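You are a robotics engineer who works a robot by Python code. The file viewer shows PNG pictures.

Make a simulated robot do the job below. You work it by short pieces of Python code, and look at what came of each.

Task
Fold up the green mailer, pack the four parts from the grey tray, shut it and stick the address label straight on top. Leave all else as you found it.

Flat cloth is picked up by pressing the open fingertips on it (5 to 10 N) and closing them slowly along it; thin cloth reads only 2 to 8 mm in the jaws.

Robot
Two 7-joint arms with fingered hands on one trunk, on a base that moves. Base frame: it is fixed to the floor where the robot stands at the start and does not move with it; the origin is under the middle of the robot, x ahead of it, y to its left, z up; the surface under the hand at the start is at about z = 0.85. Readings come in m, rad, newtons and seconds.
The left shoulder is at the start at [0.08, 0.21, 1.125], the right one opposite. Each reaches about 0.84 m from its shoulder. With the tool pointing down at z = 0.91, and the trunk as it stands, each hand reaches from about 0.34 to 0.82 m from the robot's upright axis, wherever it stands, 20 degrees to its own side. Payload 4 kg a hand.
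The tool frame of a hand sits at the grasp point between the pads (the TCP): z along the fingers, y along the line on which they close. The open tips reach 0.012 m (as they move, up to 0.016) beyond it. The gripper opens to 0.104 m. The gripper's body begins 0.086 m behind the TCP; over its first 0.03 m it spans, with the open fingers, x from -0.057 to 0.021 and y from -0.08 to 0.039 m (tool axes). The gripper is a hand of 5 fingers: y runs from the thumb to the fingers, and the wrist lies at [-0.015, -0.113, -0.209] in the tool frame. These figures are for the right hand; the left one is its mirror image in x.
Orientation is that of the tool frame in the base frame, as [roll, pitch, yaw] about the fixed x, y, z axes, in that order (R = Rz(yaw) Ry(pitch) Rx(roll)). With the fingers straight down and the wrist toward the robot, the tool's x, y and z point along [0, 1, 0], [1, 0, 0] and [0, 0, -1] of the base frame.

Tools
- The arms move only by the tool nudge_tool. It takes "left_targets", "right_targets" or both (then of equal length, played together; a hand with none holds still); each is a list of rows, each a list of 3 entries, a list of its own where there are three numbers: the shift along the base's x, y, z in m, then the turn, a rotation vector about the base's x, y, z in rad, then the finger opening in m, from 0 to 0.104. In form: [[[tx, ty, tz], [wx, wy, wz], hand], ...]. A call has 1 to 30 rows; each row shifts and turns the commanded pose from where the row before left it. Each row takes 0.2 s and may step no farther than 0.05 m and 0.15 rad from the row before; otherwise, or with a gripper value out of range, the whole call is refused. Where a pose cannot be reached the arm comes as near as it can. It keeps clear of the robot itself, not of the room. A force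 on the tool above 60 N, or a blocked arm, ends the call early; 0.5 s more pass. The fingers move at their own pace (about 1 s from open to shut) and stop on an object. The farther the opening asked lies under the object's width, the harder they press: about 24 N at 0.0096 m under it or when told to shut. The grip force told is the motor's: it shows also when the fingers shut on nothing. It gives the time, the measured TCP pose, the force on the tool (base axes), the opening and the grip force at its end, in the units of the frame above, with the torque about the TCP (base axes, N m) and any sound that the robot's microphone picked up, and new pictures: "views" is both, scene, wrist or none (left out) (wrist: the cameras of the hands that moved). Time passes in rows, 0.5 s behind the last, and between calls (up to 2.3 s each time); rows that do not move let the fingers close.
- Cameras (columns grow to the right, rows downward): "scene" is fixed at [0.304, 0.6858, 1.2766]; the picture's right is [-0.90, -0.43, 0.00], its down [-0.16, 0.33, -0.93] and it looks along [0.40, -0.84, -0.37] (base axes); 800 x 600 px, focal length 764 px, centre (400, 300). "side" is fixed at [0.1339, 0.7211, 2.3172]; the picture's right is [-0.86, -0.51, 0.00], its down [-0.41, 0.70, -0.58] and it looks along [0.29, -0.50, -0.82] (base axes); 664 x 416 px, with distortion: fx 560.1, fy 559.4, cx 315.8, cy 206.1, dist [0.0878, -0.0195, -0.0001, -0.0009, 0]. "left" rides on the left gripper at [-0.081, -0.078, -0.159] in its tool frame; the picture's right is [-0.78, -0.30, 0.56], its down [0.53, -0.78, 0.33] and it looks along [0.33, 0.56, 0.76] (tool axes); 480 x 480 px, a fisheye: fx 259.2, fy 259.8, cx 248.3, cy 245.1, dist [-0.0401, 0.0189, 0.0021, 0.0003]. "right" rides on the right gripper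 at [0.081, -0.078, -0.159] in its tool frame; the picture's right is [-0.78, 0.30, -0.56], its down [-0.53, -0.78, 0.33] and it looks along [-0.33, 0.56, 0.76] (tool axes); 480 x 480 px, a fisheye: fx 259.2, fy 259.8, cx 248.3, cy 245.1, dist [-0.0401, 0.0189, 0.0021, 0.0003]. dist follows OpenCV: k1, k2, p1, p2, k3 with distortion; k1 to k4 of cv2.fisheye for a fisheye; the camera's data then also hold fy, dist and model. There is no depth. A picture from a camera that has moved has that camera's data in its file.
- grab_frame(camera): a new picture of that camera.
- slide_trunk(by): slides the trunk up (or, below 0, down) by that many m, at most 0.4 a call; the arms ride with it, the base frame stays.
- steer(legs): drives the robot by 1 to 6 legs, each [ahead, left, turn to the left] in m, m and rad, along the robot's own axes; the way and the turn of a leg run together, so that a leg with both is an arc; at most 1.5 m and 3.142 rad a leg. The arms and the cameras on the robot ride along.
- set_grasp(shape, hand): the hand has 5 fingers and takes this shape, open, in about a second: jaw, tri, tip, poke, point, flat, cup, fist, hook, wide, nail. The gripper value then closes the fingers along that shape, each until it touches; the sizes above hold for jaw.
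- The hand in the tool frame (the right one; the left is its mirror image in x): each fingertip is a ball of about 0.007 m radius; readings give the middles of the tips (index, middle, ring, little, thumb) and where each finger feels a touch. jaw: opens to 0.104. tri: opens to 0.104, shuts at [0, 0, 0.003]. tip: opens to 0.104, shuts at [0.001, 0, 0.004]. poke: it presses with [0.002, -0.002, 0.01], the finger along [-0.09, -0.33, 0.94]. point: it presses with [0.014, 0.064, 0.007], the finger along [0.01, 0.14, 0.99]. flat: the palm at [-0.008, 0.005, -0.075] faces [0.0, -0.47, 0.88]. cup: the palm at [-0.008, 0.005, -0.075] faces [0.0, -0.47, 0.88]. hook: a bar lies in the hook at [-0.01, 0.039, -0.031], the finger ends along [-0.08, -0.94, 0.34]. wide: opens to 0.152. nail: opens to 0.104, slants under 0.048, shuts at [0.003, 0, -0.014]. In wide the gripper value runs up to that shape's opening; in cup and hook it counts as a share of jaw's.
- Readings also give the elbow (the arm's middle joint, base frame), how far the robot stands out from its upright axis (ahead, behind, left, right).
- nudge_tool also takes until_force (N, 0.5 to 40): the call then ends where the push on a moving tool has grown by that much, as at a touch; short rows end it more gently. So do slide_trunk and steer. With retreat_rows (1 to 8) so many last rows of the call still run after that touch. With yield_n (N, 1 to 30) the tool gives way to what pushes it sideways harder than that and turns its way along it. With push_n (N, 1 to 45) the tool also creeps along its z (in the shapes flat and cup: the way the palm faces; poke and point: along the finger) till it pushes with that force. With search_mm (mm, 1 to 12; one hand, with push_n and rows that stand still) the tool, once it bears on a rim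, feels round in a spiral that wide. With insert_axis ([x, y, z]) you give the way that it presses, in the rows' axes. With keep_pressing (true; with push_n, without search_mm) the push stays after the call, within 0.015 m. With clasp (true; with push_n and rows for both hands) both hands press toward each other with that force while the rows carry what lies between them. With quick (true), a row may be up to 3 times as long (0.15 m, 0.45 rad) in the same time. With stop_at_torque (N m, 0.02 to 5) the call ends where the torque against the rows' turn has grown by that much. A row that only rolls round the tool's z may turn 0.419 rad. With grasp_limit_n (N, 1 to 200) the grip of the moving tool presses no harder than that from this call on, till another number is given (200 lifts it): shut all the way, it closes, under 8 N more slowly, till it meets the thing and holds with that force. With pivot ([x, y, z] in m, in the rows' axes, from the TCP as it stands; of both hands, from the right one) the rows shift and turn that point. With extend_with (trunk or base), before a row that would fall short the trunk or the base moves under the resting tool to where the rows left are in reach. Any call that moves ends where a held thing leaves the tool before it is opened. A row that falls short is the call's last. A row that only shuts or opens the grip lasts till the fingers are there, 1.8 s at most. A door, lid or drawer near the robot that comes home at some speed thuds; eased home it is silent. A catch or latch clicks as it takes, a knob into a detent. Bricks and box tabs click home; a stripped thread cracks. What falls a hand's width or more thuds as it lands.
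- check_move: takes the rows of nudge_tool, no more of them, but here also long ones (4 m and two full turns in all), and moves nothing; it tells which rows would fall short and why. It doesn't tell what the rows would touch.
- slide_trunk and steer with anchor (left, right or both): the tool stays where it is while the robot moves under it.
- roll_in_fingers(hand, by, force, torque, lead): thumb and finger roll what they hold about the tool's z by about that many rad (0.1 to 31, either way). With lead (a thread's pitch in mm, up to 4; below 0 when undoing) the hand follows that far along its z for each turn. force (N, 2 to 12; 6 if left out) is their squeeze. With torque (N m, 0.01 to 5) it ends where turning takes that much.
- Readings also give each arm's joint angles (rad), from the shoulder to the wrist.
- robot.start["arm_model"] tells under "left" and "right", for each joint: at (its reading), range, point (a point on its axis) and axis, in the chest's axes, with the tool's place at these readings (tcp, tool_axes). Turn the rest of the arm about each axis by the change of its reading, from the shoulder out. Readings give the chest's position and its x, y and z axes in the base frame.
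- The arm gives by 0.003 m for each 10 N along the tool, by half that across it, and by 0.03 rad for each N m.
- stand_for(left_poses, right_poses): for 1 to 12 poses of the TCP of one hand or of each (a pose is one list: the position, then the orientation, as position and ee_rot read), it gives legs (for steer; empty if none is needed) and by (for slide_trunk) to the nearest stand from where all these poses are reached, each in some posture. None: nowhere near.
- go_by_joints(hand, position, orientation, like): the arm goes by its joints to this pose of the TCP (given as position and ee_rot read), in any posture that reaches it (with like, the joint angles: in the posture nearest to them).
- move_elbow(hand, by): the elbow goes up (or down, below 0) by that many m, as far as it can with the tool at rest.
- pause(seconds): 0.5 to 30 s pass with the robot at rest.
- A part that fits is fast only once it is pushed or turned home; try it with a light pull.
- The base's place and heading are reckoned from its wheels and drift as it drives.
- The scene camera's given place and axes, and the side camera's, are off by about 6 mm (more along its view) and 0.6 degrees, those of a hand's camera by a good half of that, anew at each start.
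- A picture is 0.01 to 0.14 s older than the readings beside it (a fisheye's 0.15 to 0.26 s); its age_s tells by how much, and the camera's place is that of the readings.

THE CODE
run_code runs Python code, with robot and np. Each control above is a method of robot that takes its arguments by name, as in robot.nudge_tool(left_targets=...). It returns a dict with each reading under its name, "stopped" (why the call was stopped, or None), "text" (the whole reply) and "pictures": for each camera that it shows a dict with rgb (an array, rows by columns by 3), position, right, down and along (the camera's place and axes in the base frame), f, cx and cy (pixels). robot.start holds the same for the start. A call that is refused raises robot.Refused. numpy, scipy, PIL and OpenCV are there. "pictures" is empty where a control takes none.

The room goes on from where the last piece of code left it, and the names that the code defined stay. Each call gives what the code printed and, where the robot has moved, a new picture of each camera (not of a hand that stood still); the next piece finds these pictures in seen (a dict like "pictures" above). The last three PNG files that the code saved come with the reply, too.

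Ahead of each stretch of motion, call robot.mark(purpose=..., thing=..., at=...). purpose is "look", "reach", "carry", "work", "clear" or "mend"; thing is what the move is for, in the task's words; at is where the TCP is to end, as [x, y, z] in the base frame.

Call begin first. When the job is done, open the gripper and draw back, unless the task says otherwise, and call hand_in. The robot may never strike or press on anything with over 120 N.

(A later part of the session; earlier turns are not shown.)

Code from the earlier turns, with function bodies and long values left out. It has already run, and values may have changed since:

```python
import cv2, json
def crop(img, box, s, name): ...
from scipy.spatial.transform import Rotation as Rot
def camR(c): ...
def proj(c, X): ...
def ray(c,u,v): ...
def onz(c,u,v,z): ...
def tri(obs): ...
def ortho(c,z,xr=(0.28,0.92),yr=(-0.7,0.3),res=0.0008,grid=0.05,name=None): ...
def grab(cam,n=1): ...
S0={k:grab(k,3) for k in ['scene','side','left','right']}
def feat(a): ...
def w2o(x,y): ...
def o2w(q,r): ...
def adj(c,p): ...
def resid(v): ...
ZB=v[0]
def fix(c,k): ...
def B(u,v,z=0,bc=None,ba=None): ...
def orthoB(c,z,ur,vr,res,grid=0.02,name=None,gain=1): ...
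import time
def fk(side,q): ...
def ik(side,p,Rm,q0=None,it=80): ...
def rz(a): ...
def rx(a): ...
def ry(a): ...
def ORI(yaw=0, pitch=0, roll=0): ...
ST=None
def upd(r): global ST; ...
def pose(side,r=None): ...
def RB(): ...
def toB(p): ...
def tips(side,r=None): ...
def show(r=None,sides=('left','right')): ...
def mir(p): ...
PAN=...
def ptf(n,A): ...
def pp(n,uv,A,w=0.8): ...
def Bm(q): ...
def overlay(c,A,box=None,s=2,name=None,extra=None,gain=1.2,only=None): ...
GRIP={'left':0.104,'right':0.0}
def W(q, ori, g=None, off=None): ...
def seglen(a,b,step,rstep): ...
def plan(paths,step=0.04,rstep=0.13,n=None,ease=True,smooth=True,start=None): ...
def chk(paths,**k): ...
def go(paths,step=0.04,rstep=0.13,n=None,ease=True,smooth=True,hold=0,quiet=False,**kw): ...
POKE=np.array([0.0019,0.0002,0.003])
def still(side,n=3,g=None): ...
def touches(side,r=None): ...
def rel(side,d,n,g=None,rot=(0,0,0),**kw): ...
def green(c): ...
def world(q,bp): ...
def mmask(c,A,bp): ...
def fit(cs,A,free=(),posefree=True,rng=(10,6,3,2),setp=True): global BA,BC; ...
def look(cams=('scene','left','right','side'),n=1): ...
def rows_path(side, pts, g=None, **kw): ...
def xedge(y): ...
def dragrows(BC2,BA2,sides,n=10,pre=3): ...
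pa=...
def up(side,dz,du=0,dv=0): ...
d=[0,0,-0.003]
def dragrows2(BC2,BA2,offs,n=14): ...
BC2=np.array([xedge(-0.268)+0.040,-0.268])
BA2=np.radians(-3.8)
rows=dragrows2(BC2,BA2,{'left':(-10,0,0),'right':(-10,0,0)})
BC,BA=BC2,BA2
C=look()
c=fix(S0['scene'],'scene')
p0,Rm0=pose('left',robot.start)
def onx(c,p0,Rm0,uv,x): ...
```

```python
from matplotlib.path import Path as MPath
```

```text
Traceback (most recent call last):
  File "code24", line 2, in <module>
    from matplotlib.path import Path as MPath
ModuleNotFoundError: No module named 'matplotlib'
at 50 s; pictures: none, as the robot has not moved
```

```python
def handcaps(side,shape,g=0.104):
    # right-hand tool coords, mm
    xs=[5,-12,-28,-44]; mcp=[np.array(v,float) for v in [(4,22,-74),(-13,26,-76),(-29,25,-77),(-45,20,-80)]]
    t=1-g/0.104; caps=[]
    op=[(6,59,3),(-11,59,4),(-28,60,0),(-43,57,-19)]; sh=[(6,7,4),(-11,7,4),(-27,8,0),(-42,10,-12)]
    for i,nm in enumerate(['idx','mid','ring','lit']):
        ext = shape in('jaw','wide') or (shape=='tri' and i<2) or (shape in('tip','nail','poke') and i==0)
        if shape=='point' and i==0: ch=[mcp[0],(9,45,-38),(13,60,-16),(14,63,0)]
        elif ext:
            tt=1 if shape=='poke' else t
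            tip=np.array(op[i])*(1-tt)+np.array(sh[i])*tt
            if shape=='poke': tip=np.array([2,0,3.])
            pip=mcp[i]+np.array([0,21,38])*(1-tt)+np.array([0,2,43])*tt if i<3 else mcp[i]+np.array([0,16,31])*(1-tt)+np.array([0,6,35])*tt
            ch=[mcp[i],pip,tip]
        else:
            dz=[0,0,-5,-11][i]; ch=[mcp[i],(xs[i]+2,31,-34+dz),(xs[i]+3,3,-21+dz),(xs[i]+4,-5,-45+dz)]
        for j,(a,b) in enumerate(zip(ch[:-1],ch[1:])): caps.append((nm+str(j),a,b,9 if j==0 else 7.5))
        caps.append(('palm',mcp[i]+[0,0,-3],(-15+(xs[i]+20)*0.7,-42,-112),14))
    if shape in('poke','point'): ch=[(5,-33,-80),(6,-40,-50),(14,-22,-30),(14,3,-35)]
    else: ch=[(5,-33,-80),np.array((3,-42,-48))*(1-t)+np.array((3,-27,-47))*t,np.array((0,-51,-18))*(1-t)+np.array((0,-20,-18))*t,np.array((0,-60,2))*(1-t)+np.array((0,-8,3))*t]
    for j,(a,b) in enumerate(zip(ch[:-1],ch[1:])): caps.append(('th'+str(j),a,b,[14,10.5,8][j]))
    caps+= [('flange',(-15,-68,-149),(-15,-113,-209),43),('cam',(81,-78,-162),(70,-82,-175),22)]
    Pn=[];Rr=[];Nn=[]
    for nm,a,b,r in caps:
        a=np.array(a,float);b=np.array(b,float); k=max(2,int(np.linalg.norm(b-a)/5))
        for s in np.linspace(0,1,k): Pn.append(a+(b-a)*s); Rr.append(r); Nn.append(nm)
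    Pn=np.array(Pn)
    if side=='left': Pn[:,0]*=-1
    return Pn,np.array(Rr),Nn
def polydist(q,poly):
    poly=np.array(poly,float); a=poly; b=np.roll(poly,-1,0); ab=b-a
    t=np.clip(((q[:,None,:2]-a)*ab).sum(-1)/(ab*ab).sum(-1),0,1); d=np.linalg.norm(q[:,None,:2]-(a+t[...,None]*ab),axis=-1).min(1)
    cr=((a[:,1]>q[:,None,1])!=(b[:,1]>q[:,None,1]))&(q[:,None,0]<a[:,0]+ab[:,0]*(q[:,None,1]-a[:,1])/(ab[:,1]+1e-9))
    d[cr.sum(1)%2==1]=0
    return np.hypot(d,q[:,2]-1.2)-1.2
def handB(side,shape,w):
    Pn,Rr,Nn=handcaps(side,shape,GRIP[side] if w[2] is None else w[2]); Xw=w[0]+Pn*1e-3@w[1].T; return Xw,toB(Xw)*1e3,Rr,Nn
def clear(side,shape,w,A,lim=8,other=None):
    Xw,X,Rr,Nn=handB(side,shape,w); res={}
    for n in PAN:
        Rp,tp=ptf(n,A); d=polydist((X-tp)@Rp,PAN[n][3])-Rr
        for j in np.where(d<lim)[0]: k=(n,Nn[j]); res[k]=min(res.get(k,99),d[j])
    dx=np.maximum(0,xedge(Xw[:,1])-Xw[:,0])*1e3; dz=np.maximum(np.maximum(X[:,2],0),-25-X[:,2]); d=np.hypot(dx,dz)-Rr
    for j in np.where(d<lim)[0]: k=('table',Nn[j]); res[k]=min(res.get(k,99),d[j])
    if other is not None:
        _,X2,R2,N2=handB(*other); D=np.linalg.norm(X[:,None]-X2[None],axis=-1)-Rr[:,None]-R2[None]; i,j=np.unravel_index(D.argmin(),D.shape)
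        if D.min()<40: res[('other',Nn[i]+'/'+N2[j])]=D.min()
    return ' '.join('%s:%s %.0f;'%(a,b,v) for (a,b),v in sorted(res.items(),key=lambda t:t[1]))
def reach(side,w,stand=None,q0=None):
    if stand is None: cp=np.array(ST['chest position']); h=ST['robot x, y, heading'][2]
    else: cp=np.array(stand[:3]); h=stand[3]
    Rc=rz(np.degrees(h)); q,e,el=ik(side,Rc.T@(w[0]-cp),Rc.T@w[1],q0); return 'e%.3f q%s'%(e,np.round(q,1))
STAND=[-0.051,-0.26,1.25,np.radians(-2)]
IJL=np.array([-0.006,0.059,0.003]); IJR=np.array([0.006,0.059,0.003])
hold=W((-10,-20,10),(10,38,0),0,POKE)
print(reach('right',hold,STAND),clear('right','poke',hold,{'back':135}))
for ang in [20,35,50,70,90,110,130]:
    a=np.radians(ang); r_=150
    w=W((79+r_*np.cos(a)+12*np.sin(a),130,r_*np.sin(a)-12*np.cos(a)+1),(-15,0,-62),0.104,IJL)
    print(ang,np.round(toB(w[0]+w[1]@IJL)*1e3),reach('left',w,STAND),clear('left','jaw',w,{'back':ang},other=('right','poke',hold)))
```

```text
e0.000 q[ 0.7 -0.5 -0.9  1.7 -0.1 -0.1 -0.3] floor:idx1 -0; lid:palm 2; table:idx1 2; lid:lit0 4; lid:lit1 5; lid:ring0 7;
20 [224. 130.  41.] e0.000 q[ 0.2  1.   0.9  0.2  0.4 -1.4 -0.7] dustL:idx1 -8; dustL:idx0 -5; dustL:mid0 -2; table:lit1 1; dustL:mid1 1; table:ring1 5;
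35 [209. 130.  77.] e0.000 q[ 0.1  0.9  0.8  0.6  0.5 -1.5 -0.5] dustL:idx1 -9; dustL:idx0 -5; dustL:mid0 -2; dustL:mid1 2;
50 [185. 130. 108.] e0.000 q[-0.   0.8  0.8  0.9  0.6 -1.7 -0.4] dustL:idx1 -8; dustL:idx0 -7; dustL:mid0 -1; dustL:mid1 2;
70 [142. 130. 138.] e0.000 q[-0.1  0.7  0.8  1.2  0.7 -1.8 -0.3] dustL:idx0 -9; dustL:idx1 -8; dustL:mid0 -0; dustL:mid1 3;
90 [ 91. 130. 151.] e0.000 q[-0.1  0.6  0.7  1.4  0.9 -1.9 -0.1] dustL:idx0 -7; dustL:idx1 -3; dustL:mid0 1; dustL:mid1 4; dustL:ring0 6; dustL:ring1 6;
110 [ 39. 130. 146.] e0.000 q[-0.1  0.4  0.7  1.6  1.  -1.9 -0.1] dustL:ring1 -1; dustL:mid1 0; dustL:idx0 1; dustL:ring0 2; dustL:mid0 3; dustL:idx1 4; dustL:lit1 5;
130 [ -8. 130. 124.] e0.000 q[-0.   0.2  0.6  1.7  1.1 -1.8 -0.1] dustL:ring1 -8; dustL:mid1 -5; dustL:ring0 -0; dustL:lit1 -0; dustL:idx1 4; dustL:mid0 4;
at 50 s; pictures: none, as the robot has not moved
```

```python
EDGE_U=-43.
_ptf=ptf
def ptf(n,A):
    par,h,ax,_=PAN[n]
    if par is None:
        Ri=ry(-A.get('tilt',0)); h=np.array([EDGE_U,0,0.]); return Ri,h-Ri@h
    Rp,tp=ptf(par,A); Ri=Rot.from_rotvec(np.array([*ax,0.])*np.radians(A.get(n,0))).as_matrix(); h=np.array([h[0],h[1],0.8])
    return Rp@Ri, Rp@(h-Ri@h)+tp
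THJ=np.array([0,-0.059,0.002])
T=[('right',W((-10,-20,10),(10,38,0),0,POKE)),('right',W((-10,-20,10),(25,38,0),0,POKE)),('right',W((-72,-20,0),(40,15,0),0,POKE)),
('left',W((235,130,45),(-15,-15,-55),None,IJL)),('left',W((-8,130,124),(-15,0,-62),None,IJL)),
('left',W((-138,85,-14),(-45,40,0),None,THJ)),('left',W((-138,85,-14),(-30,40,0),None,THJ)),('left',W((-60,250,-14),(-30,40,0),None,THJ)),('left',W((0,133,40),(-90,0,0),None,THJ)),
('right',W((-60,-250,-14),(30,40,0),None,THJ)),('right',W((0,-133,40),(90,0,0),None,THJ)),('left',W((0,30,10),(-60,8,0),0,POKE*[-1,1,1]))]
for H in (1.25,1.33):
    for s,w in T: print(H,s,np.round(toB(w[0])*1e3),reach(s,w,[0.075,-0.1956,H,-0.212]))
print()
for s,w in T[:3]+T[5:8]:
    p,Rm=pose(s); rows=[[[0,0,0.08],[0,0,0],GRIP[s]],[list(w[0]-p-[0,0,0.0]),list(Rot.from_matrix(w[1]@Rm.T).as_rotvec()),GRIP[s]],[[0,0,-0.08],[0,0,0],GRIP[s]]]
    print(s,robot.check_move(**{s+'_targets':rows})['text'].split('\n')[0])
```

```text
1.25 right [-12. -22.  12.] e0.000 q[ 0.6 -0.9 -0.5  1.9  1.5 -0.5 -2.1]
1.25 right [-11. -23.  12.] e0.000 q[ 0.2 -0.7 -0.2  1.9  1.4 -0.6 -1.7]
1.25 right [-72. -22.   3.] e0.000 q[-0.2 -0.6 -0.   2.1  0.6 -0.9 -0.9]
1.25 left [181. 151.  57.] e0.000 q[-0.1  0.5  0.7  1.4  0.6 -1.7 -0.1]
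1.25 left [-64. 151. 120.] e0.062 q[-1.6  0.5  2.6  2.2  1.  -2.  -0.4]
1.25 left [-107.   54.   25.] e0.000 q[-1.4 -0.9 -0.1  2.  -1.7 -0.9  1.9]
1.25 left [-100.   63.   25.] e0.000 q[-1.3 -0.7 -0.2  2.  -1.6 -1.1  1.8]
1.25 left [-22. 228.  25.] e0.000 q[-0.5 -1.1  0.3  2.  -0.2  0.5  0.4]
1.25 left [-0. 74. 42.] e0.000 q[-0.3  0.1  0.2  2.   0.6 -1.8 -1.1]
1.25 right [ -22. -228.   25.] e0.000 q[ 0.7 -0.2  0.2  1.7  1.4 -1.6 -1.6]
1.25 right [  0. -74.  42.] e0.000 q[ 0.3  0.3 -0.5  1.7  0.8 -1.9 -1.3]
1.25 left [ 1. 31. 13.] e0.000 q[-0.5 -0.2  0.1  2.   0.4 -1.1 -0.5]
1.33 right [-12. -22.  12.] e0.000 q[ 0.9 -0.8 -0.4  1.6  1.6 -0.8 -2.4]
1.33 right [-11. -23.  12.] e0.000 q[ 0.6 -0.6 -0.3  1.6  1.5 -0.8 -2.1]
1.33 right [-72. -22.   3.] e0.000 q[-0.2 -0.6 -0.   1.9  0.8 -0.7 -1.1]
1.33 left [181. 151.  57.] e0.000 q[-0.1  0.4  0.7  1.1  0.6 -1.5 -0.3]
1.33 left [-64. 151. 120.] e0.000 q[ 0.3 -0.5  0.4  1.9  1.4 -1.5 -0.4]
1.33 left [-107.   54.   25.] e0.000 q[-1.6 -0.7 -0.1  1.7 -1.7 -1.   2.2]
1.33 left [-100.   63.   25.] e0.000 q[-1.3 -0.6 -0.2  1.6 -1.7 -1.2  2.1]
1.33 left [-22. 228.  25.] e0.000 q[-0.5 -0.9  0.3  1.6 -0.2  0.6  0.4]
1.33 left [-0. 74. 42.] e0.000 q[-0.3 -0.   0.2  1.8  0.6 -1.5 -1.2]
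1.33 right [ -22. -228.   25.] e0.000 q[ 0.7 -0.2  0.2  1.4  1.4 -1.5 -1.9]
1.33 right [  0. -74.  42.] e0.000 q[ 0.3  0.2 -0.4  1.6  0.7 -1.7 -1.5]
1.33 left [ 1. 31. 13.] e0.000 q[-0.5 -0.3  0.1  1.8  0.5 -0.9 -0.7]

right every row is in reach
right every row is in reach
right every row is in reach
left every row is in reach
left every row is in reach
left every row is in reach
at 50 s; pictures: scene, side
```

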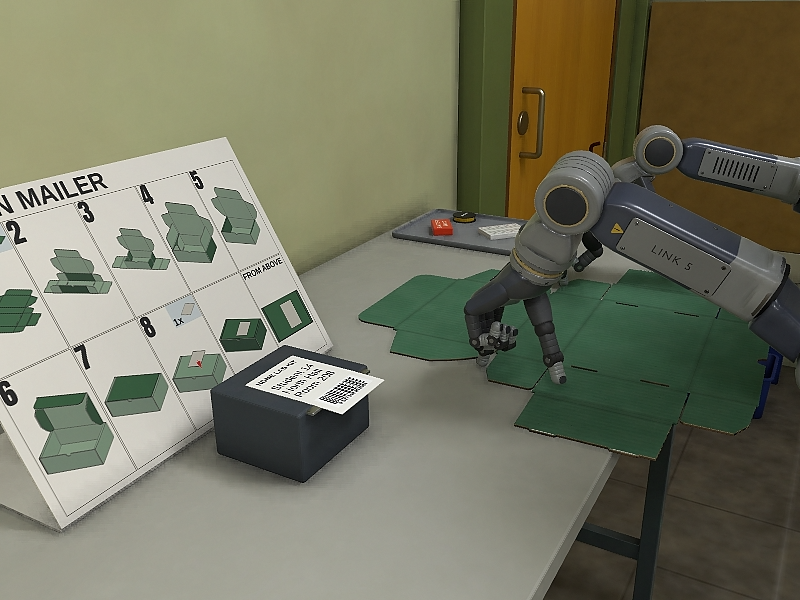

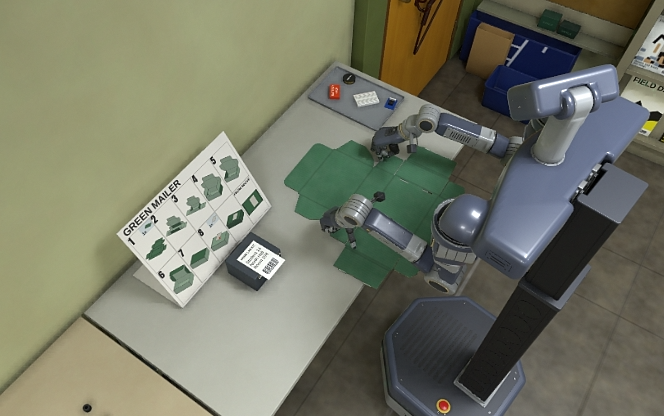

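```python
cs,cd=fix(S0['scene'],'scene'),fix(S0['side'],'side')
LAB=[]
for a,b in [((245,385),(236.1,259.5)),((291,356),(253.2,240.1)),((385,380),(285.2,258.9)),((341,414),(268.1,279.5))]:
    X,e=tri([(cs,*a),(cd,*b)]); LAB.append(X); print(X,e)
LAB=np.array(LAB)
At={'tilt':15,'back':-5,'lid':-2}
for q in [(235,205,42),(235,170,42),(235,130,42)]:
  for o in [(-20,-20,-55),(-35,-15,-50),(-25,-25,-50)]:
    w=W(q,o,0.104,IJL); Xw,X,Rr,Nn=handB('left','jaw',w)
    dl=(np.linalg.norm(Xw[:,None]-np.linspace(LAB[2],LAB[3],8)[None],axis=-1).min(1)*1e3-Rr).min()
    print(q,o,reach('left',w,[0.075,-0.1956,1.32,-0.212]),'label %.0f'%dl,clear('left','jaw',w,At))
print(pp('dustL',[(222,178),(280,178)],At))
```

```text
[0.7306 0.1568 0.9252] [array([-1.2, -0.1]), array([0.5, 0. ])]
[0.7271 0.0786 0.9226] [array([ 0.2, -0.1]), array([-0.,  0.])]
[0.6133 0.0843 0.9213] [array([-0.2, -0.1]), array([0.1, 0. ])]
[0.6183 0.1644 0.9239] [array([-0.7, -0.1]), array([0.3, 0. ])]
(235, 205, 42) (-20, -20, -55) e0.000 q[ 0.2  0.6  0.7  0.9  0.4 -1.8 -0.4] label 33 
(235, 205, 42) (-35, -15, -50) e0.000 q[ 0.3  0.8  0.7  0.7  0.3 -1.8 -0.7] label 51 
(235, 205, 42) (-25, -25, -50) e0.000 q[ 0.2  0.7  0.7  0.9  0.3 -1.8 -0.4] label 56 
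(235, 170, 42) (-20, -20, -55) e0.000 q[ 0.1  0.6  0.7  1.   0.5 -1.7 -0.3] label 45 dustL:idx1 -0;
(235, 170, 42) (-35, -15, -50) e0.000 q[ 0.2  0.7  0.7  0.7  0.3 -1.8 -0.6] label 56 dustL:idx1 -1;
(235, 170, 42) (-25, -25, -50) e0.000 q[ 0.1  0.7  0.7  0.9  0.3 -1.8 -0.4] label 71 dustL:idx1 -2;
(235, 130, 42) (-20, -20, -55) e0.000 q[-0.   0.6  0.7  1.   0.5 -1.7 -0.3] label 67 dustL:mid0 -8; dustL:idx1 -7; dustL:mid1 -3; dustL:idx0 -2; dustL:ring0 8;
(235, 130, 42) (-35, -15, -50) e0.000 q[ 0.1  0.7  0.7  0.8  0.4 -1.7 -0.6] label 75 dustL:mid0 -10; dustL:idx1 -7; dustL:mid1 -5; dustL:idx0 -1; dustL:ring0 4; dustL:ring1 7;
(235, 130, 42) (-25, -25, -50) e0.000 q[ 0.   0.7  0.7  1.   0.3 -1.7 -0.3] label 92 dustL:mid0 -8; dustL:idx1 -8; dustL:mid1 -7; dustL:idx0 1; dustL:ring0 3; dustL:ring1 5;
[[215.8347 178.      54.836 ]
 [273.2703 178.      62.9081]]
at 50 s; pictures: none, as the robot has not moved
```

```python
robot.mark(purpose='reach',thing='green mailer (overhang and lid flap)',at=list(Bm((-72,-20,16))))
upd(robot.slide_trunk(by=0.07))
upd(robot.set_grasp(shape='jaw',hand='left'))
HO=(12,35,0); LO=(-25,-20,-50)
pa={'right':[W((-50,-30,50),HO,0,POKE),W((-72,-20,15),HO,0,POKE)],'left':[W((225,210,70),LO,0.104,IJL),W((240,205,42),LO,0.104,IJL)]}
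go(pa)
robot.mark(purpose='work',thing='green mailer (tip it on the table edge)',at=list(Bm((-73,-20,2))))
t=toB(tips('right')[0])*1e3
rel('right',(-73-t[0],0,2.5-t[2]),6)
C=look(); A=fit([C['scene'],C['side'],C['left']],{'tilt':12},('tilt','back','lid'),rng=(20,14,10,6,3,2)); show()
overlay(C['scene'],A,(320,180,800,480),2.5,'a.png')
```

```text
t 56.4 stopped None chest z 1.3213
right poke tcpB [-73.3 -22.6  17.7] F [0.3 0.4 0.3] gap 0.0001 grip 0.1 idx [-71.7 -19.5  16.3] thumb [-99.5 -22.2  49.4] q [-0.43 -0.74 -0.22  1.75  0.77  0.36 -0.82]
left jaw tcpB [192.8 234.2  60.7] F [-1.4 -0.1  0.8] gap 0.0988 grip 0.1 idx [241.3 205.1  43.1] thumb [141.6 257.   80.1] q [ 0.06  0.84  1.16  0.86 -0.09 -1.8  -0.67]
t 58.0 stopped None chest z 1.3213
right poke tcpB [-73.5 -22.9   5.2] F [-0.6 -0.8  3.9] gap 0.0001 grip 0.1 idx [-71.9 -19.8   3.8] thumb [-99.6 -22.7  36.9] q [-0.46 -0.72 -0.22  1.7   0.76  0.39 -0.78]
  > right_touch: [[0.004, 0.0008, 0.0088], -, -, -, -]
touch [[0.004, 0.0008, 0.0088], None, None, None, None]
touch in box mm [array([-68.8, -17.8,  -1.5])]
fit n 312 med 0.45 centre [ 0.4192 -0.2778] yaw -2.55 {'tilt': np.float64(7.5), 'back': np.float64(5.9), 'lid': np.float64(-13.1)}
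t 58.0 stopped None chest z 1.3213
left jaw tcpB [190.  238.2  60.5] F [-0.2 -0.1 -0.1] gap 0.0988 grip 0.0 idx [238.8 209.6  43. ] thumb [138.5 260.4  79.8] q [ 0.06  0.84  1.16  0.86 -0.08 -1.8  -0.67]
right poke tcpB [-73.5 -21.7   5.2] F [-0.6 -0.8  3.9] gap 0.0001 grip 0.1 idx [-72.  -18.6   3.8] thumb [-99.6 -21.8  36.9] q [-0.46 -0.72 -0.22  1.7   0.76  0.39 -0.78]
  > right_touch: [[0.004, 0.0008, 0.0088], -, -, -, -]
at 58 s; pictures: scene, right, left, side, a.png
```

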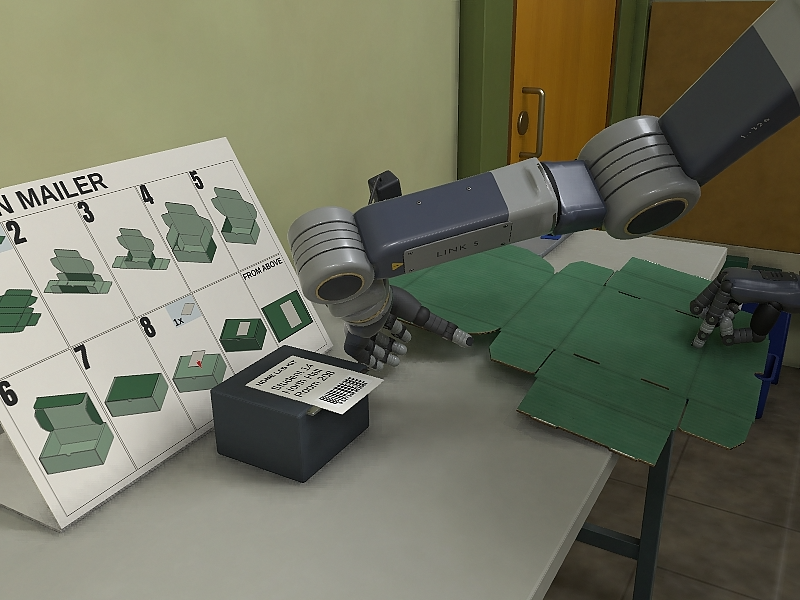

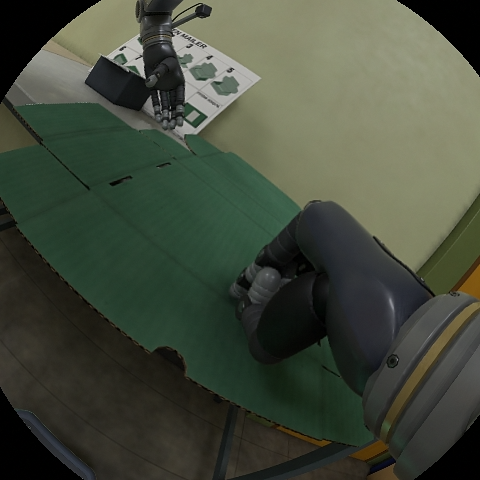

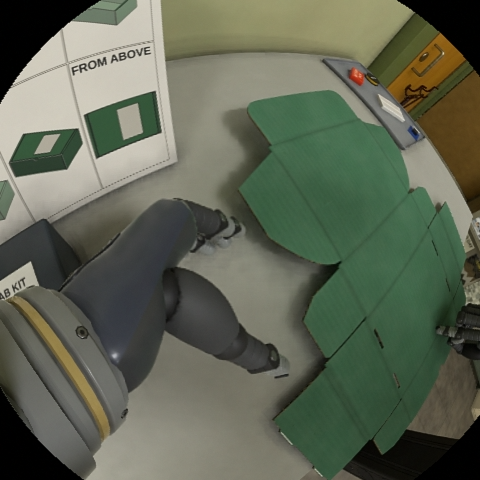

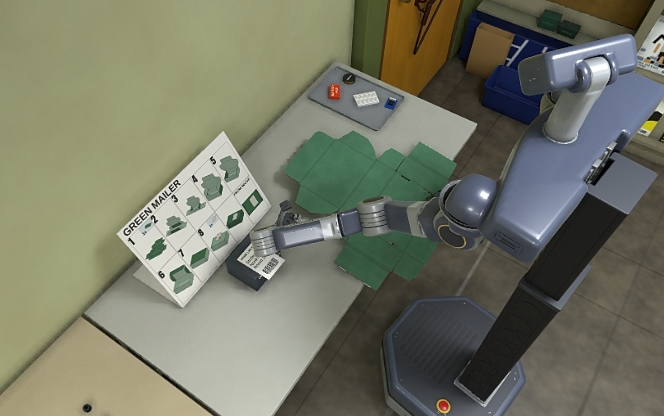

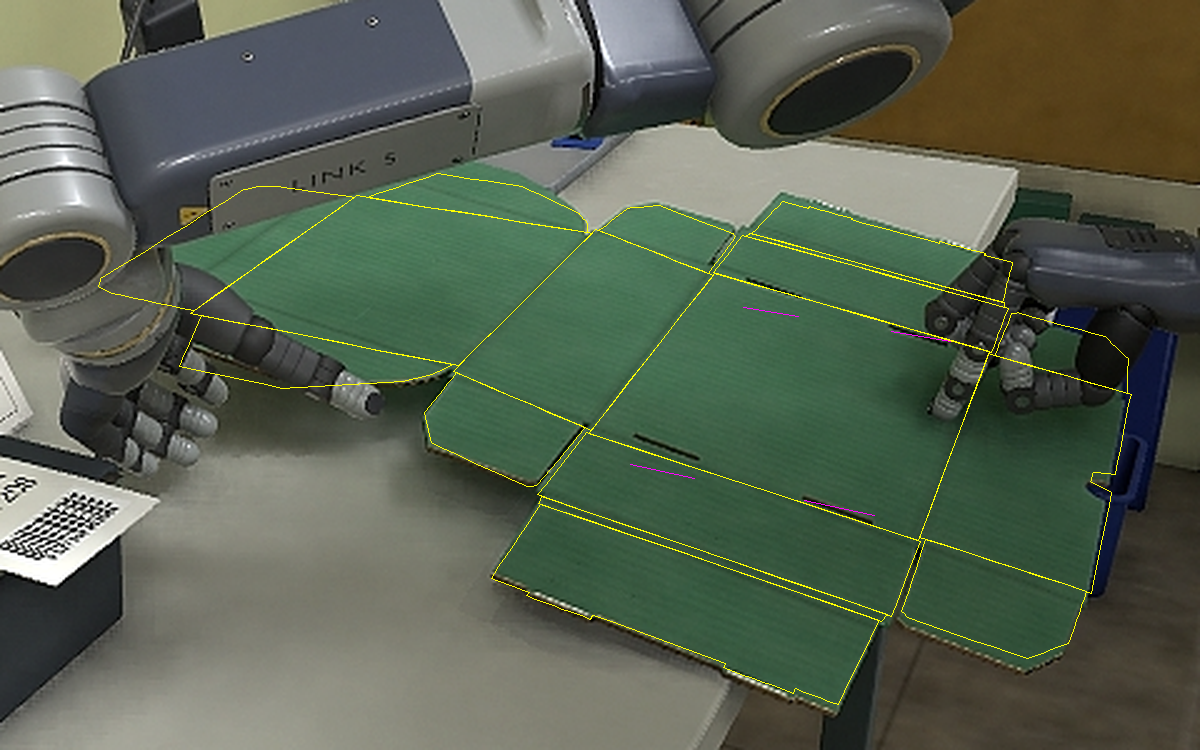

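```python
BC,BA=np.array([0.4191,-0.2758]),np.radians(-2.2)
A=fit([C['scene'],C['side'],C['left']],{'tilt':9,'back':0,'lid':0},('tilt','back','lid','tuck','dustL','dustR','front','sideL','sideR'),rng=(12,8,6,3,2))
print(pp('dustL',[(222,178),(280,178)],A),pp('earBL',[(135,194),(150,130)],A)); show(sides=['left'])
overlay(C['left'],A,(180,70,480,480),2.5,'a.png')
```

```text
fit n 324 med 0.24 centre [ 0.4197 -0.275 ] yaw -2.32 {'tilt': np.float64(10.3), 'back': np.float64(-1.8), 'lid': np.float64(-2.5), 'tuck': np.float64(-16.2), 'dustL': np.float64(1.1), 'dustR': np.float64(3.3), 'front': np.float64(4.6), 'sideL': np.float64(-0.3), 'sideR': np.float64(0.2)}
[[218.5714 177.9879  41.9989]
 [276.2564 177.9879  48.0352]] [[132.2818 194.      30.8507]
 [147.1162 130.      33.0729]]
t 58.0 stopped None chest z 1.3213
left jaw tcpB [190.6 234.5  60.5] F [-0.2 -0.1 -0.1] gap 0.0988 grip 0.0 idx [239.3 205.7  43. ] thumb [139.2 257.   79.8] q [ 0.06  0.84  1.16  0.86 -0.08 -1.8  -0.67]
  > right_touch: [[0.004, 0.0008, 0.0088], -, -, -, -]
at 58 s; pictures: a.png
```

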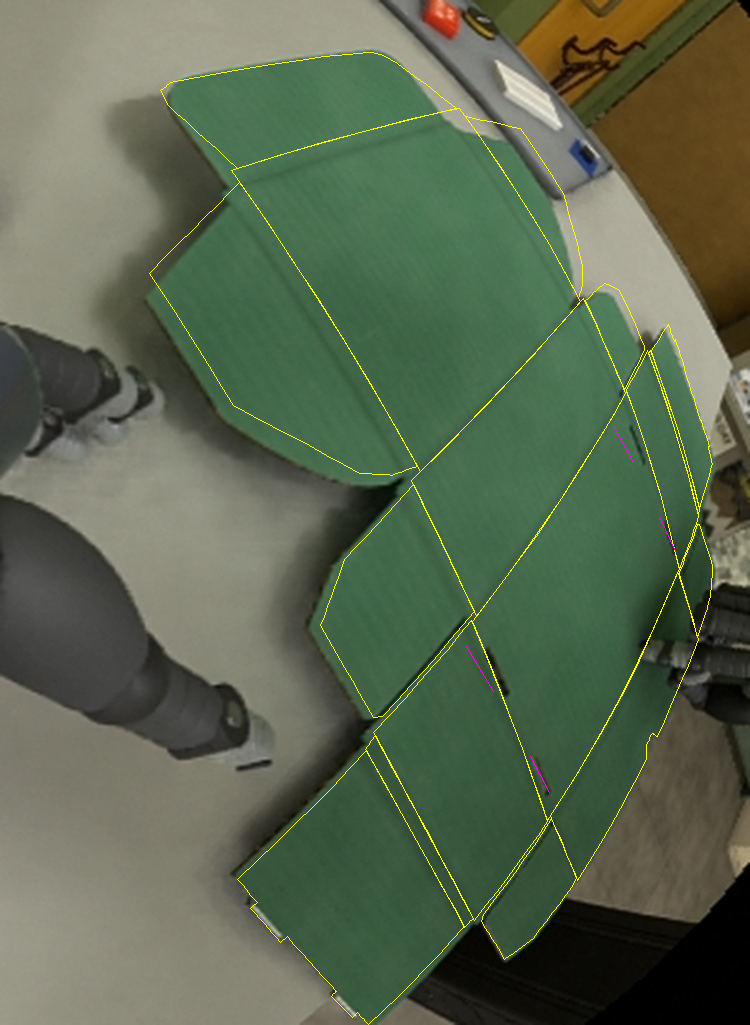

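```python
def wmap(c):
    a=cv2.GaussianBlur(c['rgb'].astype(np.float32),(0,0),0.7); g=(a[...,1]-a[...,0])/(a[...,1]+a[...,0]+20); l=a.mean(-1)
    gr=(g>0.09)&(a[...,1]>a[...,2]*1.12)
    bg=(~gr)&(a[...,0]>=a[...,2]*1.02)&(l>55)
    return gr.astype(np.float32)-bg.astype(np.float32)
def coarse(cs,A,free,steps=(12,6,3,1.5,0.7),posefree=False):
    global BC,BA
    Wm=[wmap(c) for c in cs]; A=dict(A); bp=np.r_[BC,BA]
    def sc(A,bp): return sum(float((mmask(c,A,bp)*w).sum()) for c,w in zip(cs,Wm))
    best=sc(A,bp)
    moves=[{f:1} for f in free]+[{f:1,PAN[f][0]:-1} for f in free if f in PAN and PAN[f][0] in free]+([{'tilt':1,'back':-1}] if 'tilt' in free and 'back' in free else [])
    for st in steps:
        for it in range(8):
            imp=False
            for mv in moves:
                for sg in (1,-1):
                    a=dict(A)
                    for f,k in mv.items(): a[f]=a.get(f,0)+sg*k*st
                    v=sc(a,bp)
                    if v>best: best,A,imp=v,a,True; break
            if posefree:
                for i,k in enumerate((0.001,0.001,0.005)):
                    for sg in (1,-1):
                        b=bp.copy(); b[i]+=sg*k*st; v=sc(A,b)
                        if v>best: best,bp,imp=v,b,True; break
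            if not imp: break
    BC,BA=bp[:2],bp[2]
    print('coarse',np.round(BC,4),round(np.degrees(BA),2),{f:round(float(A.get(f,0)),1) for f in free}); return A
t0=time.time()
fr=('tilt','back','lid','tuck','dustL','dustR','front','sideL','sideR')
A=coarse([C['scene'],C['side'],C['left']],{'tilt':10,'back':-5},fr,steps=(4,2,1,0.5))
A=fit([C['scene'],C['side'],C['left']],A,fr,rng=(4,3,2)); print(time.time()-t0)
print(pp('dustL',[(222,178),(280,178)],A),pp('earBL',[(135,194),(150,130)],A))
overlay(C['left'],A,(180,70,480,480),2,'a.png')
```

```text
coarse [ 0.4197 -0.275 ] -2.32 {'tilt': 10.0, 'back': -5.0, 'lid': -3.0, 'tuck': -2.0, 'dustL': -6.0, 'dustR': 9.0, 'front': 3.0, 'sideL': 0.0, 'sideR': 0.0}
fit n 322 med 0.23 centre [ 0.4197 -0.2749] yaw -2.31 {'tilt': np.float64(10.3), 'back': np.float64(-1.7), 'lid': np.float64(-2.6), 'tuck': np.float64(-16.3), 'dustL': np.float64(0.9), 'dustR': np.float64(3.3), 'front': np.float64(4.6), 'sideL': np.float64(-0.3), 'sideR': np.float64(0.2)}
13.798731327056885
[[218.5866 177.9924  41.8187]
 [276.2696 177.9924  47.8744]] [[132.274  194.      30.897 ]
 [147.1075 130.      33.126 ]]
at 58 s; pictures: a.png
```

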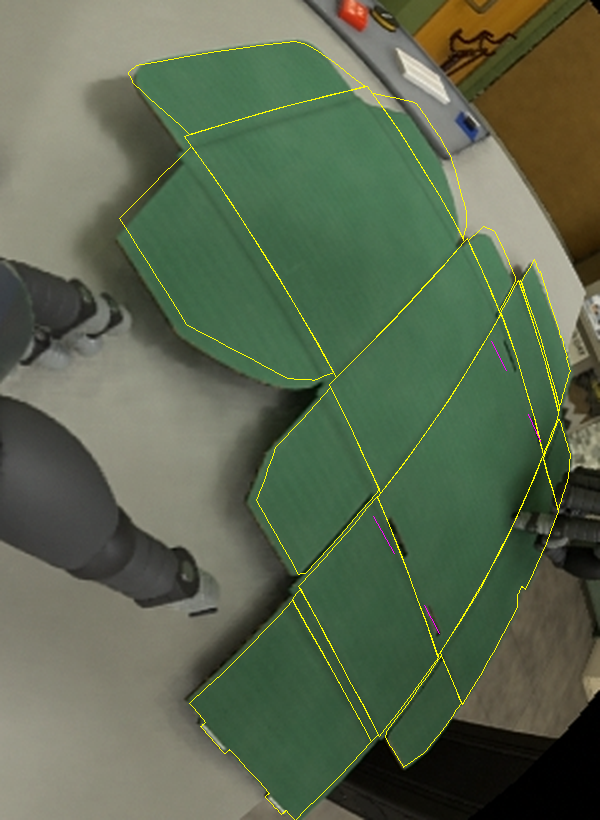

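```python
C=look()
overlay(C['scene'],A,(320,220,800,480),2,'a.png'); overlay(C['left'],A,(180,70,480,480),2,'b.png'); overlay(C['side'],A,(270,110,480,300),4,'c.png')
```

```text
at 58 s; pictures: a.png, b.png, c.png
```

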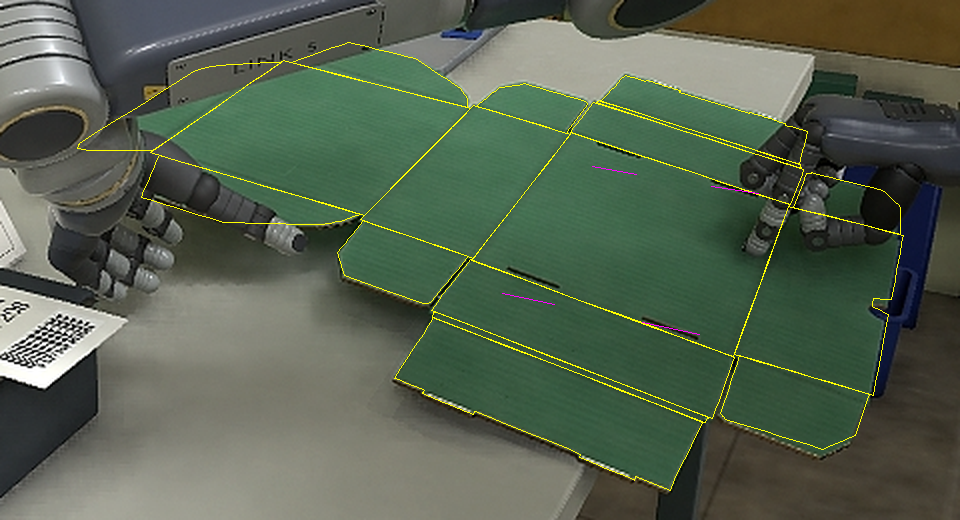

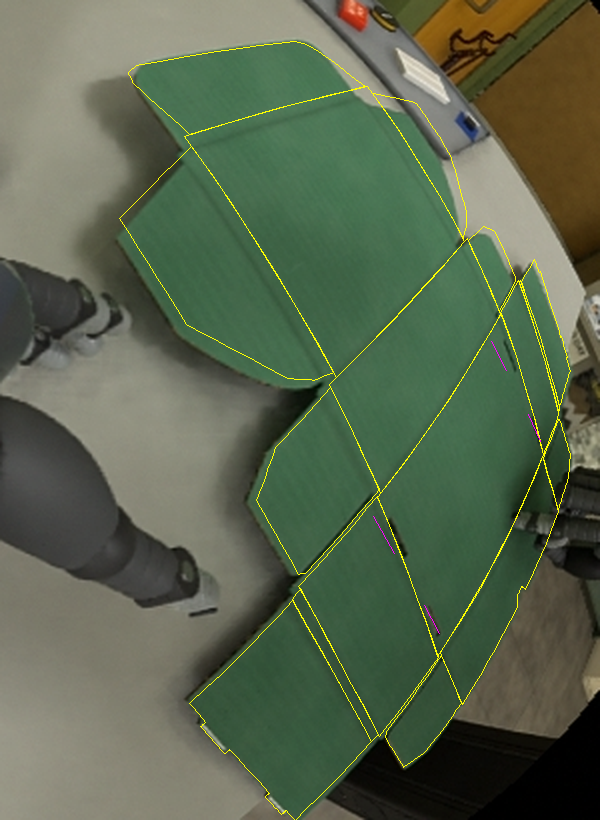

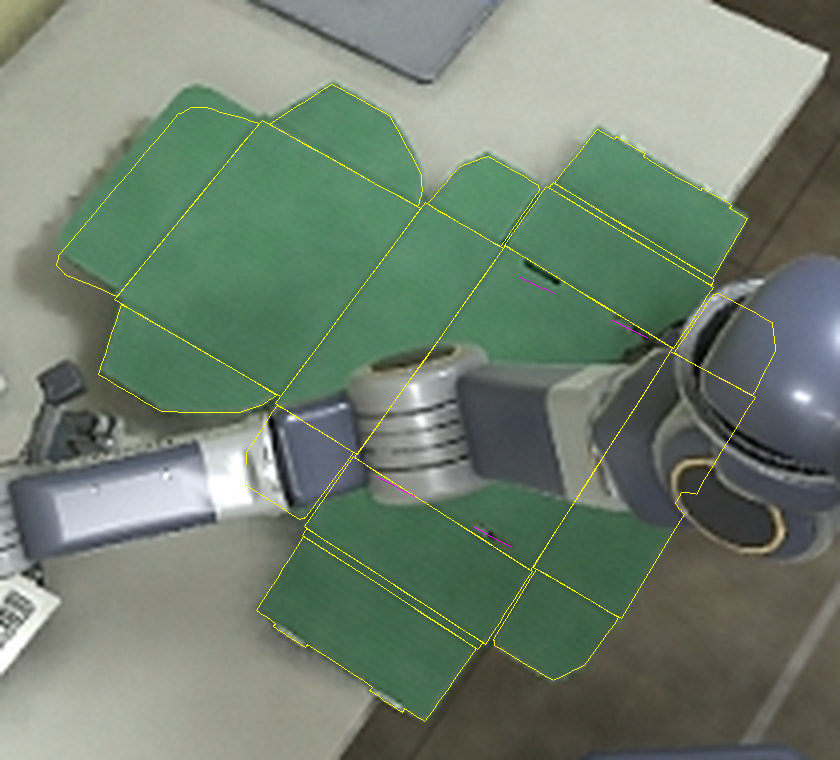

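```python
stand_c=onz(fix(S0['right'],'right'),*proj(fix(S0['right'],'right'),[0.98-333*0.0006,0.05-231*0.0006,ZB]),ZB)
print(stand_c, C['left']['age_s'], C['left']['position'], pose('left')[0]+pose('left')[1]@np.array([-0.081,-0.078,-0.159]))
ex=[stand_c]+list(LAB)+list(tips('left'))+list(tips('right'))
overlay(C['left'],None,None,2.5,'a.png',extra=ex)
overlay(C['scene'],None,(300,260,520,400),5,'b.png',extra=ex)
```

```text
[ 0.7801 -0.0886  0.8509] 0.234 [0.6339 0.022  1.09  ] [0.6361 0.0218 1.0914]
at 58 s; pictures: a.png, b.png
```

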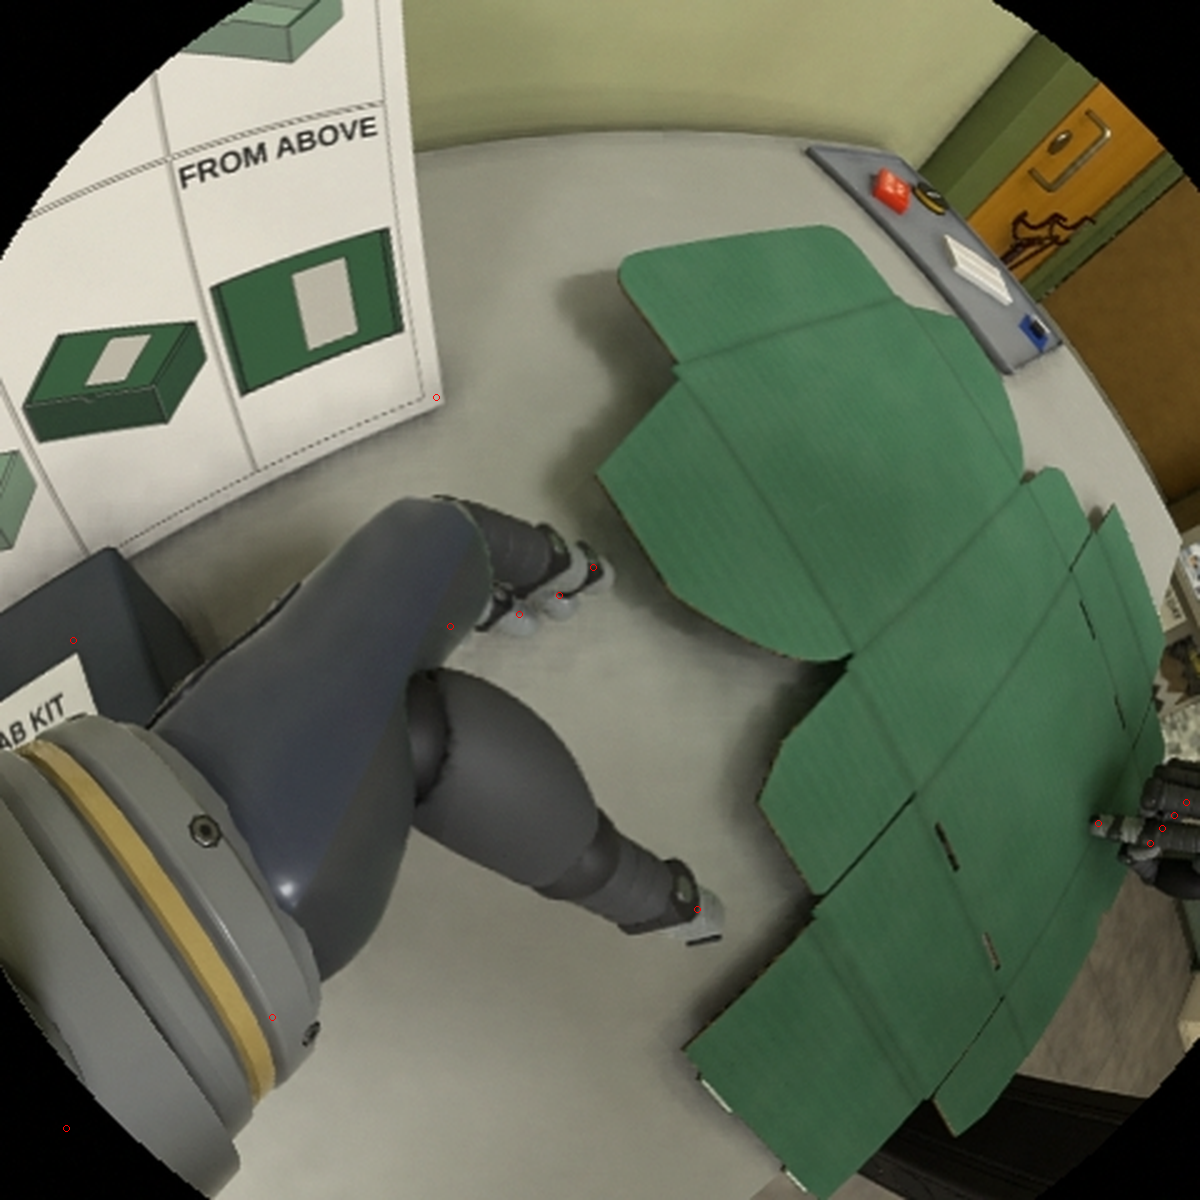

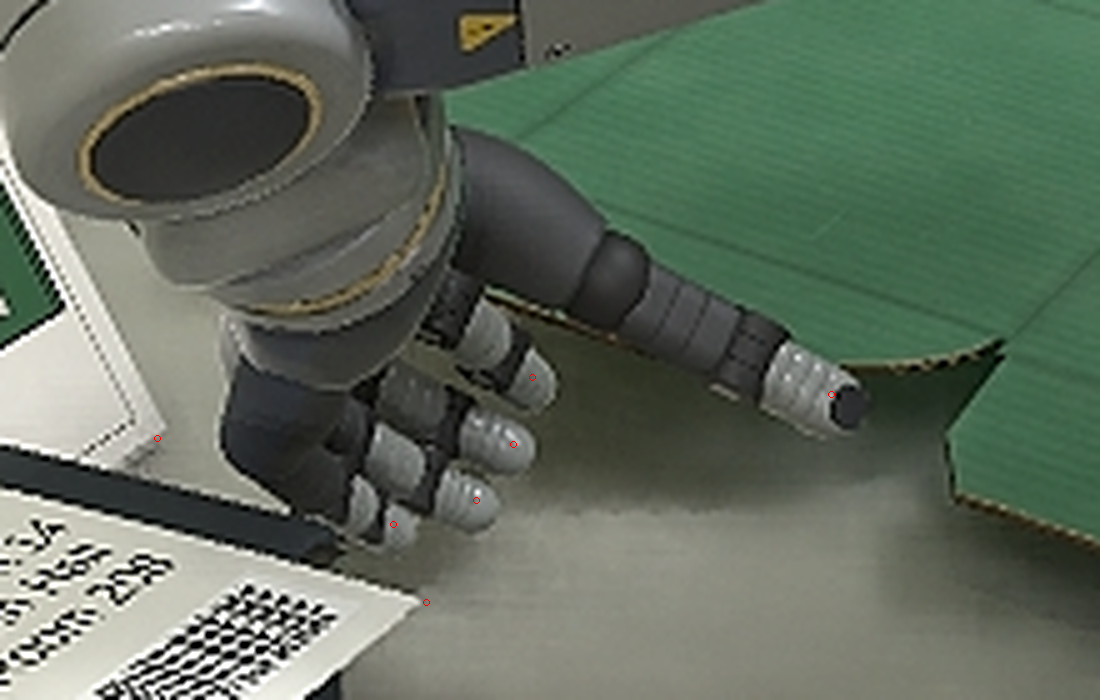

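```python
print(np.round(toB(tips('left'))*1e3))
At={'tilt':15,'back':-3,'lid':-3}
for q in [(238,200,36),(236,165,37),(232,135,44)]:
    print(clear('left','jaw',W(q,LO,0.104,IJL),At))
robot.mark(purpose='reach',thing='green mailer lid (fingers under its flap)',at=list(W((232,135,44),LO,0.104,IJL)[0]))
L=plan({'left':[W((238,200,36),LO,0.104,IJL),W((236,165,37),LO,0.104,IJL),W((232,135,44),LO,0.104,IJL)]},n=7)['left_targets']
L=[[[0,0,0],[0,0,0],0.104]]*1+L
Rr_=[[[0,0,-0.0012],[0,0,0],0]]*2+[[[0,0,0],[0,0,0],0]]*6
upd(robot.nudge_tool(left_targets=L,right_targets=Rr_)); show(); touches('left')
```

```text
[[239. 206.  43.]
 [239. 217.  30.]
 [242. 229.  20.]
 [251. 255.  23.]
 [139. 257.  80.]]
table:ring1 5; table:lit1 7;
dustL:idx1 2; table:ring1 6;
dustL:idx1 -7; dustL:mid0 -6; dustL:mid1 -4; dustL:idx0 -1;
t 60.1 stopped None chest z 1.3188
left jaw tcpB [183.3 165.4  61. ] F [ 0.6 -0.2 -0.4] gap 0.0988 grip 0.1 idx [232.  136.5  43.5] thumb [131.9 187.8  80.3] q [-0.2   0.8   1.25  1.02 -0.04 -1.77 -0.58]
right poke tcpB [-75.5 -24.4   2. ] F [-0.6  1.1  2.5] gap 0.0001 grip 0.0 idx [-76.7 -21.4  -0.5] thumb [-101.6  -24.2   33.7] q [-0.46 -0.72 -0.22  1.69  0.76  0.4  -0.78]
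  > right_touch: [[0.0049, 0.0009, 0.0104], -, -, -, -]
touch None
touch in box mm []
at 60 s; pictures: scene, right, left, side
```

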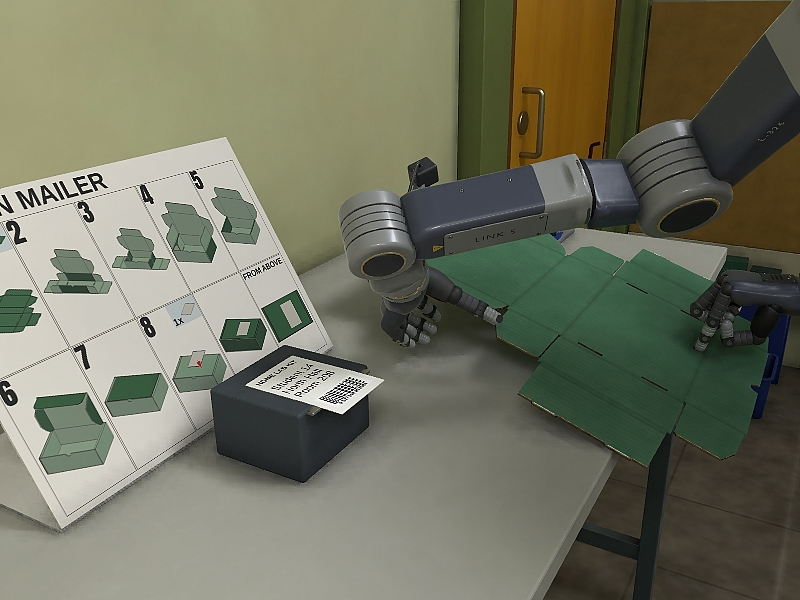

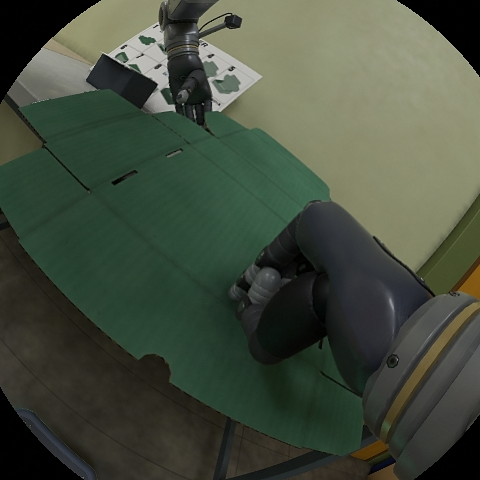

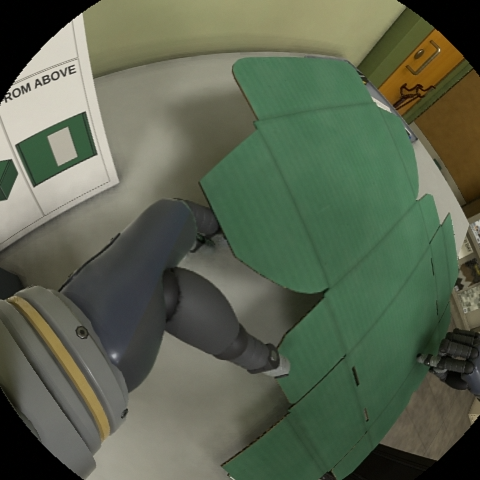

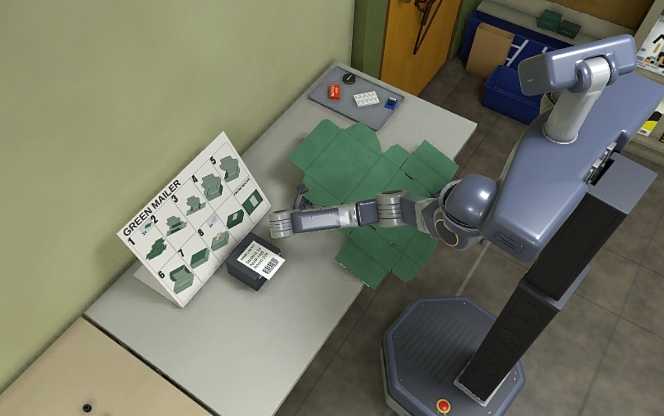

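```python
robot.mark(purpose='work',thing='green mailer (hold the floor down)',at=list(Bm((-8,-20,10))))
t=toB(tips('right')[0])*1e3
pts=[(-72,2),(-63,5),(-52,8),(-40,10),(-27,10.5),(-15,10.5),(-8,10.5)]
rows_path('right',[(u-t[0],0,z-t[2]) for u,z in pts])
upd(robot.nudge_tool(**still('right',4),push_n=15,keep_pressing=True,insert_axis=[0,0,-1])); show(); touches('left')
C=look()
fr=('tilt','back','lid','dustL')
A=coarse([C['scene'],C['side']],{'tilt':0,'back':18},fr,steps=(4,2,1),posefree=True)
A=fit([C['scene'],C['side'],C['right']],A,fr+('front','tuck','dustR'),rng=(4,3,2))
```

```text
t 62.0 stopped None chest z 1.3197
right poke tcpB [ -8.  -24.4  16.3] F [-4.6 -1.4  5.9] gap 0.0001 grip 0.1 idx [ -9.3 -21.4  13.8] thumb [-35.7 -24.6  47.8] q [-0.29 -0.56 -0.21  1.7   0.78  0.16 -0.86]
  > left_touch: [[-0.0135, 0.0489, -0.0293], -, -, -, -]
  > right_touch: [[0.0038, -0.0019, 0.0074], -, -, -, -]
touch [[0.0038, -0.0019, 0.0074], None, None, None, None]
touch in box mm [array([ -6.2, -20.1,   9.1])]
t 63.4 stopped None chest z 1.3197
left jaw tcpB [183.4 164.9  61.5] F [ 0.4 -0.4  0.1] gap 0.0964 grip 0.1 idx [229.6 136.8  44.8] thumb [131.9 187.2  80.7] q [-0.2   0.8   1.25  1.01 -0.04 -1.77 -0.58]
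right poke tcpB [ -6.2 -25.8   7.6] F [-1.7 -0.9  6. ] gap 0.0001 grip 0.1 idx [  1.1 -23.1   6.5] thumb [-32.6 -25.5  39.2] q [-0.33 -0.55 -0.19  1.67  0.78  0.19 -0.83]
  > left_mean force: [0.64, 0.29, -1.0]
  > right_mean force: [-3.07, -0.69, 7.28]
  > right_touch: [[0.0012, 0.0032, 0.0085], -, -, -, -]
touch None
touch in box mm []
coarse [ 0.4337 -0.2839] -9.19 {'tilt': 0.0, 'back': 0.0, 'lid': -1.0, 'dustL': 1.0}
fit n 475 med 0.28 centre [ 0.4331 -0.2805] yaw -9.23 {'tilt': np.float64(0.5), 'back': np.float64(-0.8), 'lid': np.float64(0.5), 'dustL': np.float64(1.8), 'front': np.float64(3.7), 'tuck': np.float64(-0.6), 'dustR': np.float64(-1.0)}
at 65 s; pictures: scene, right, side
```

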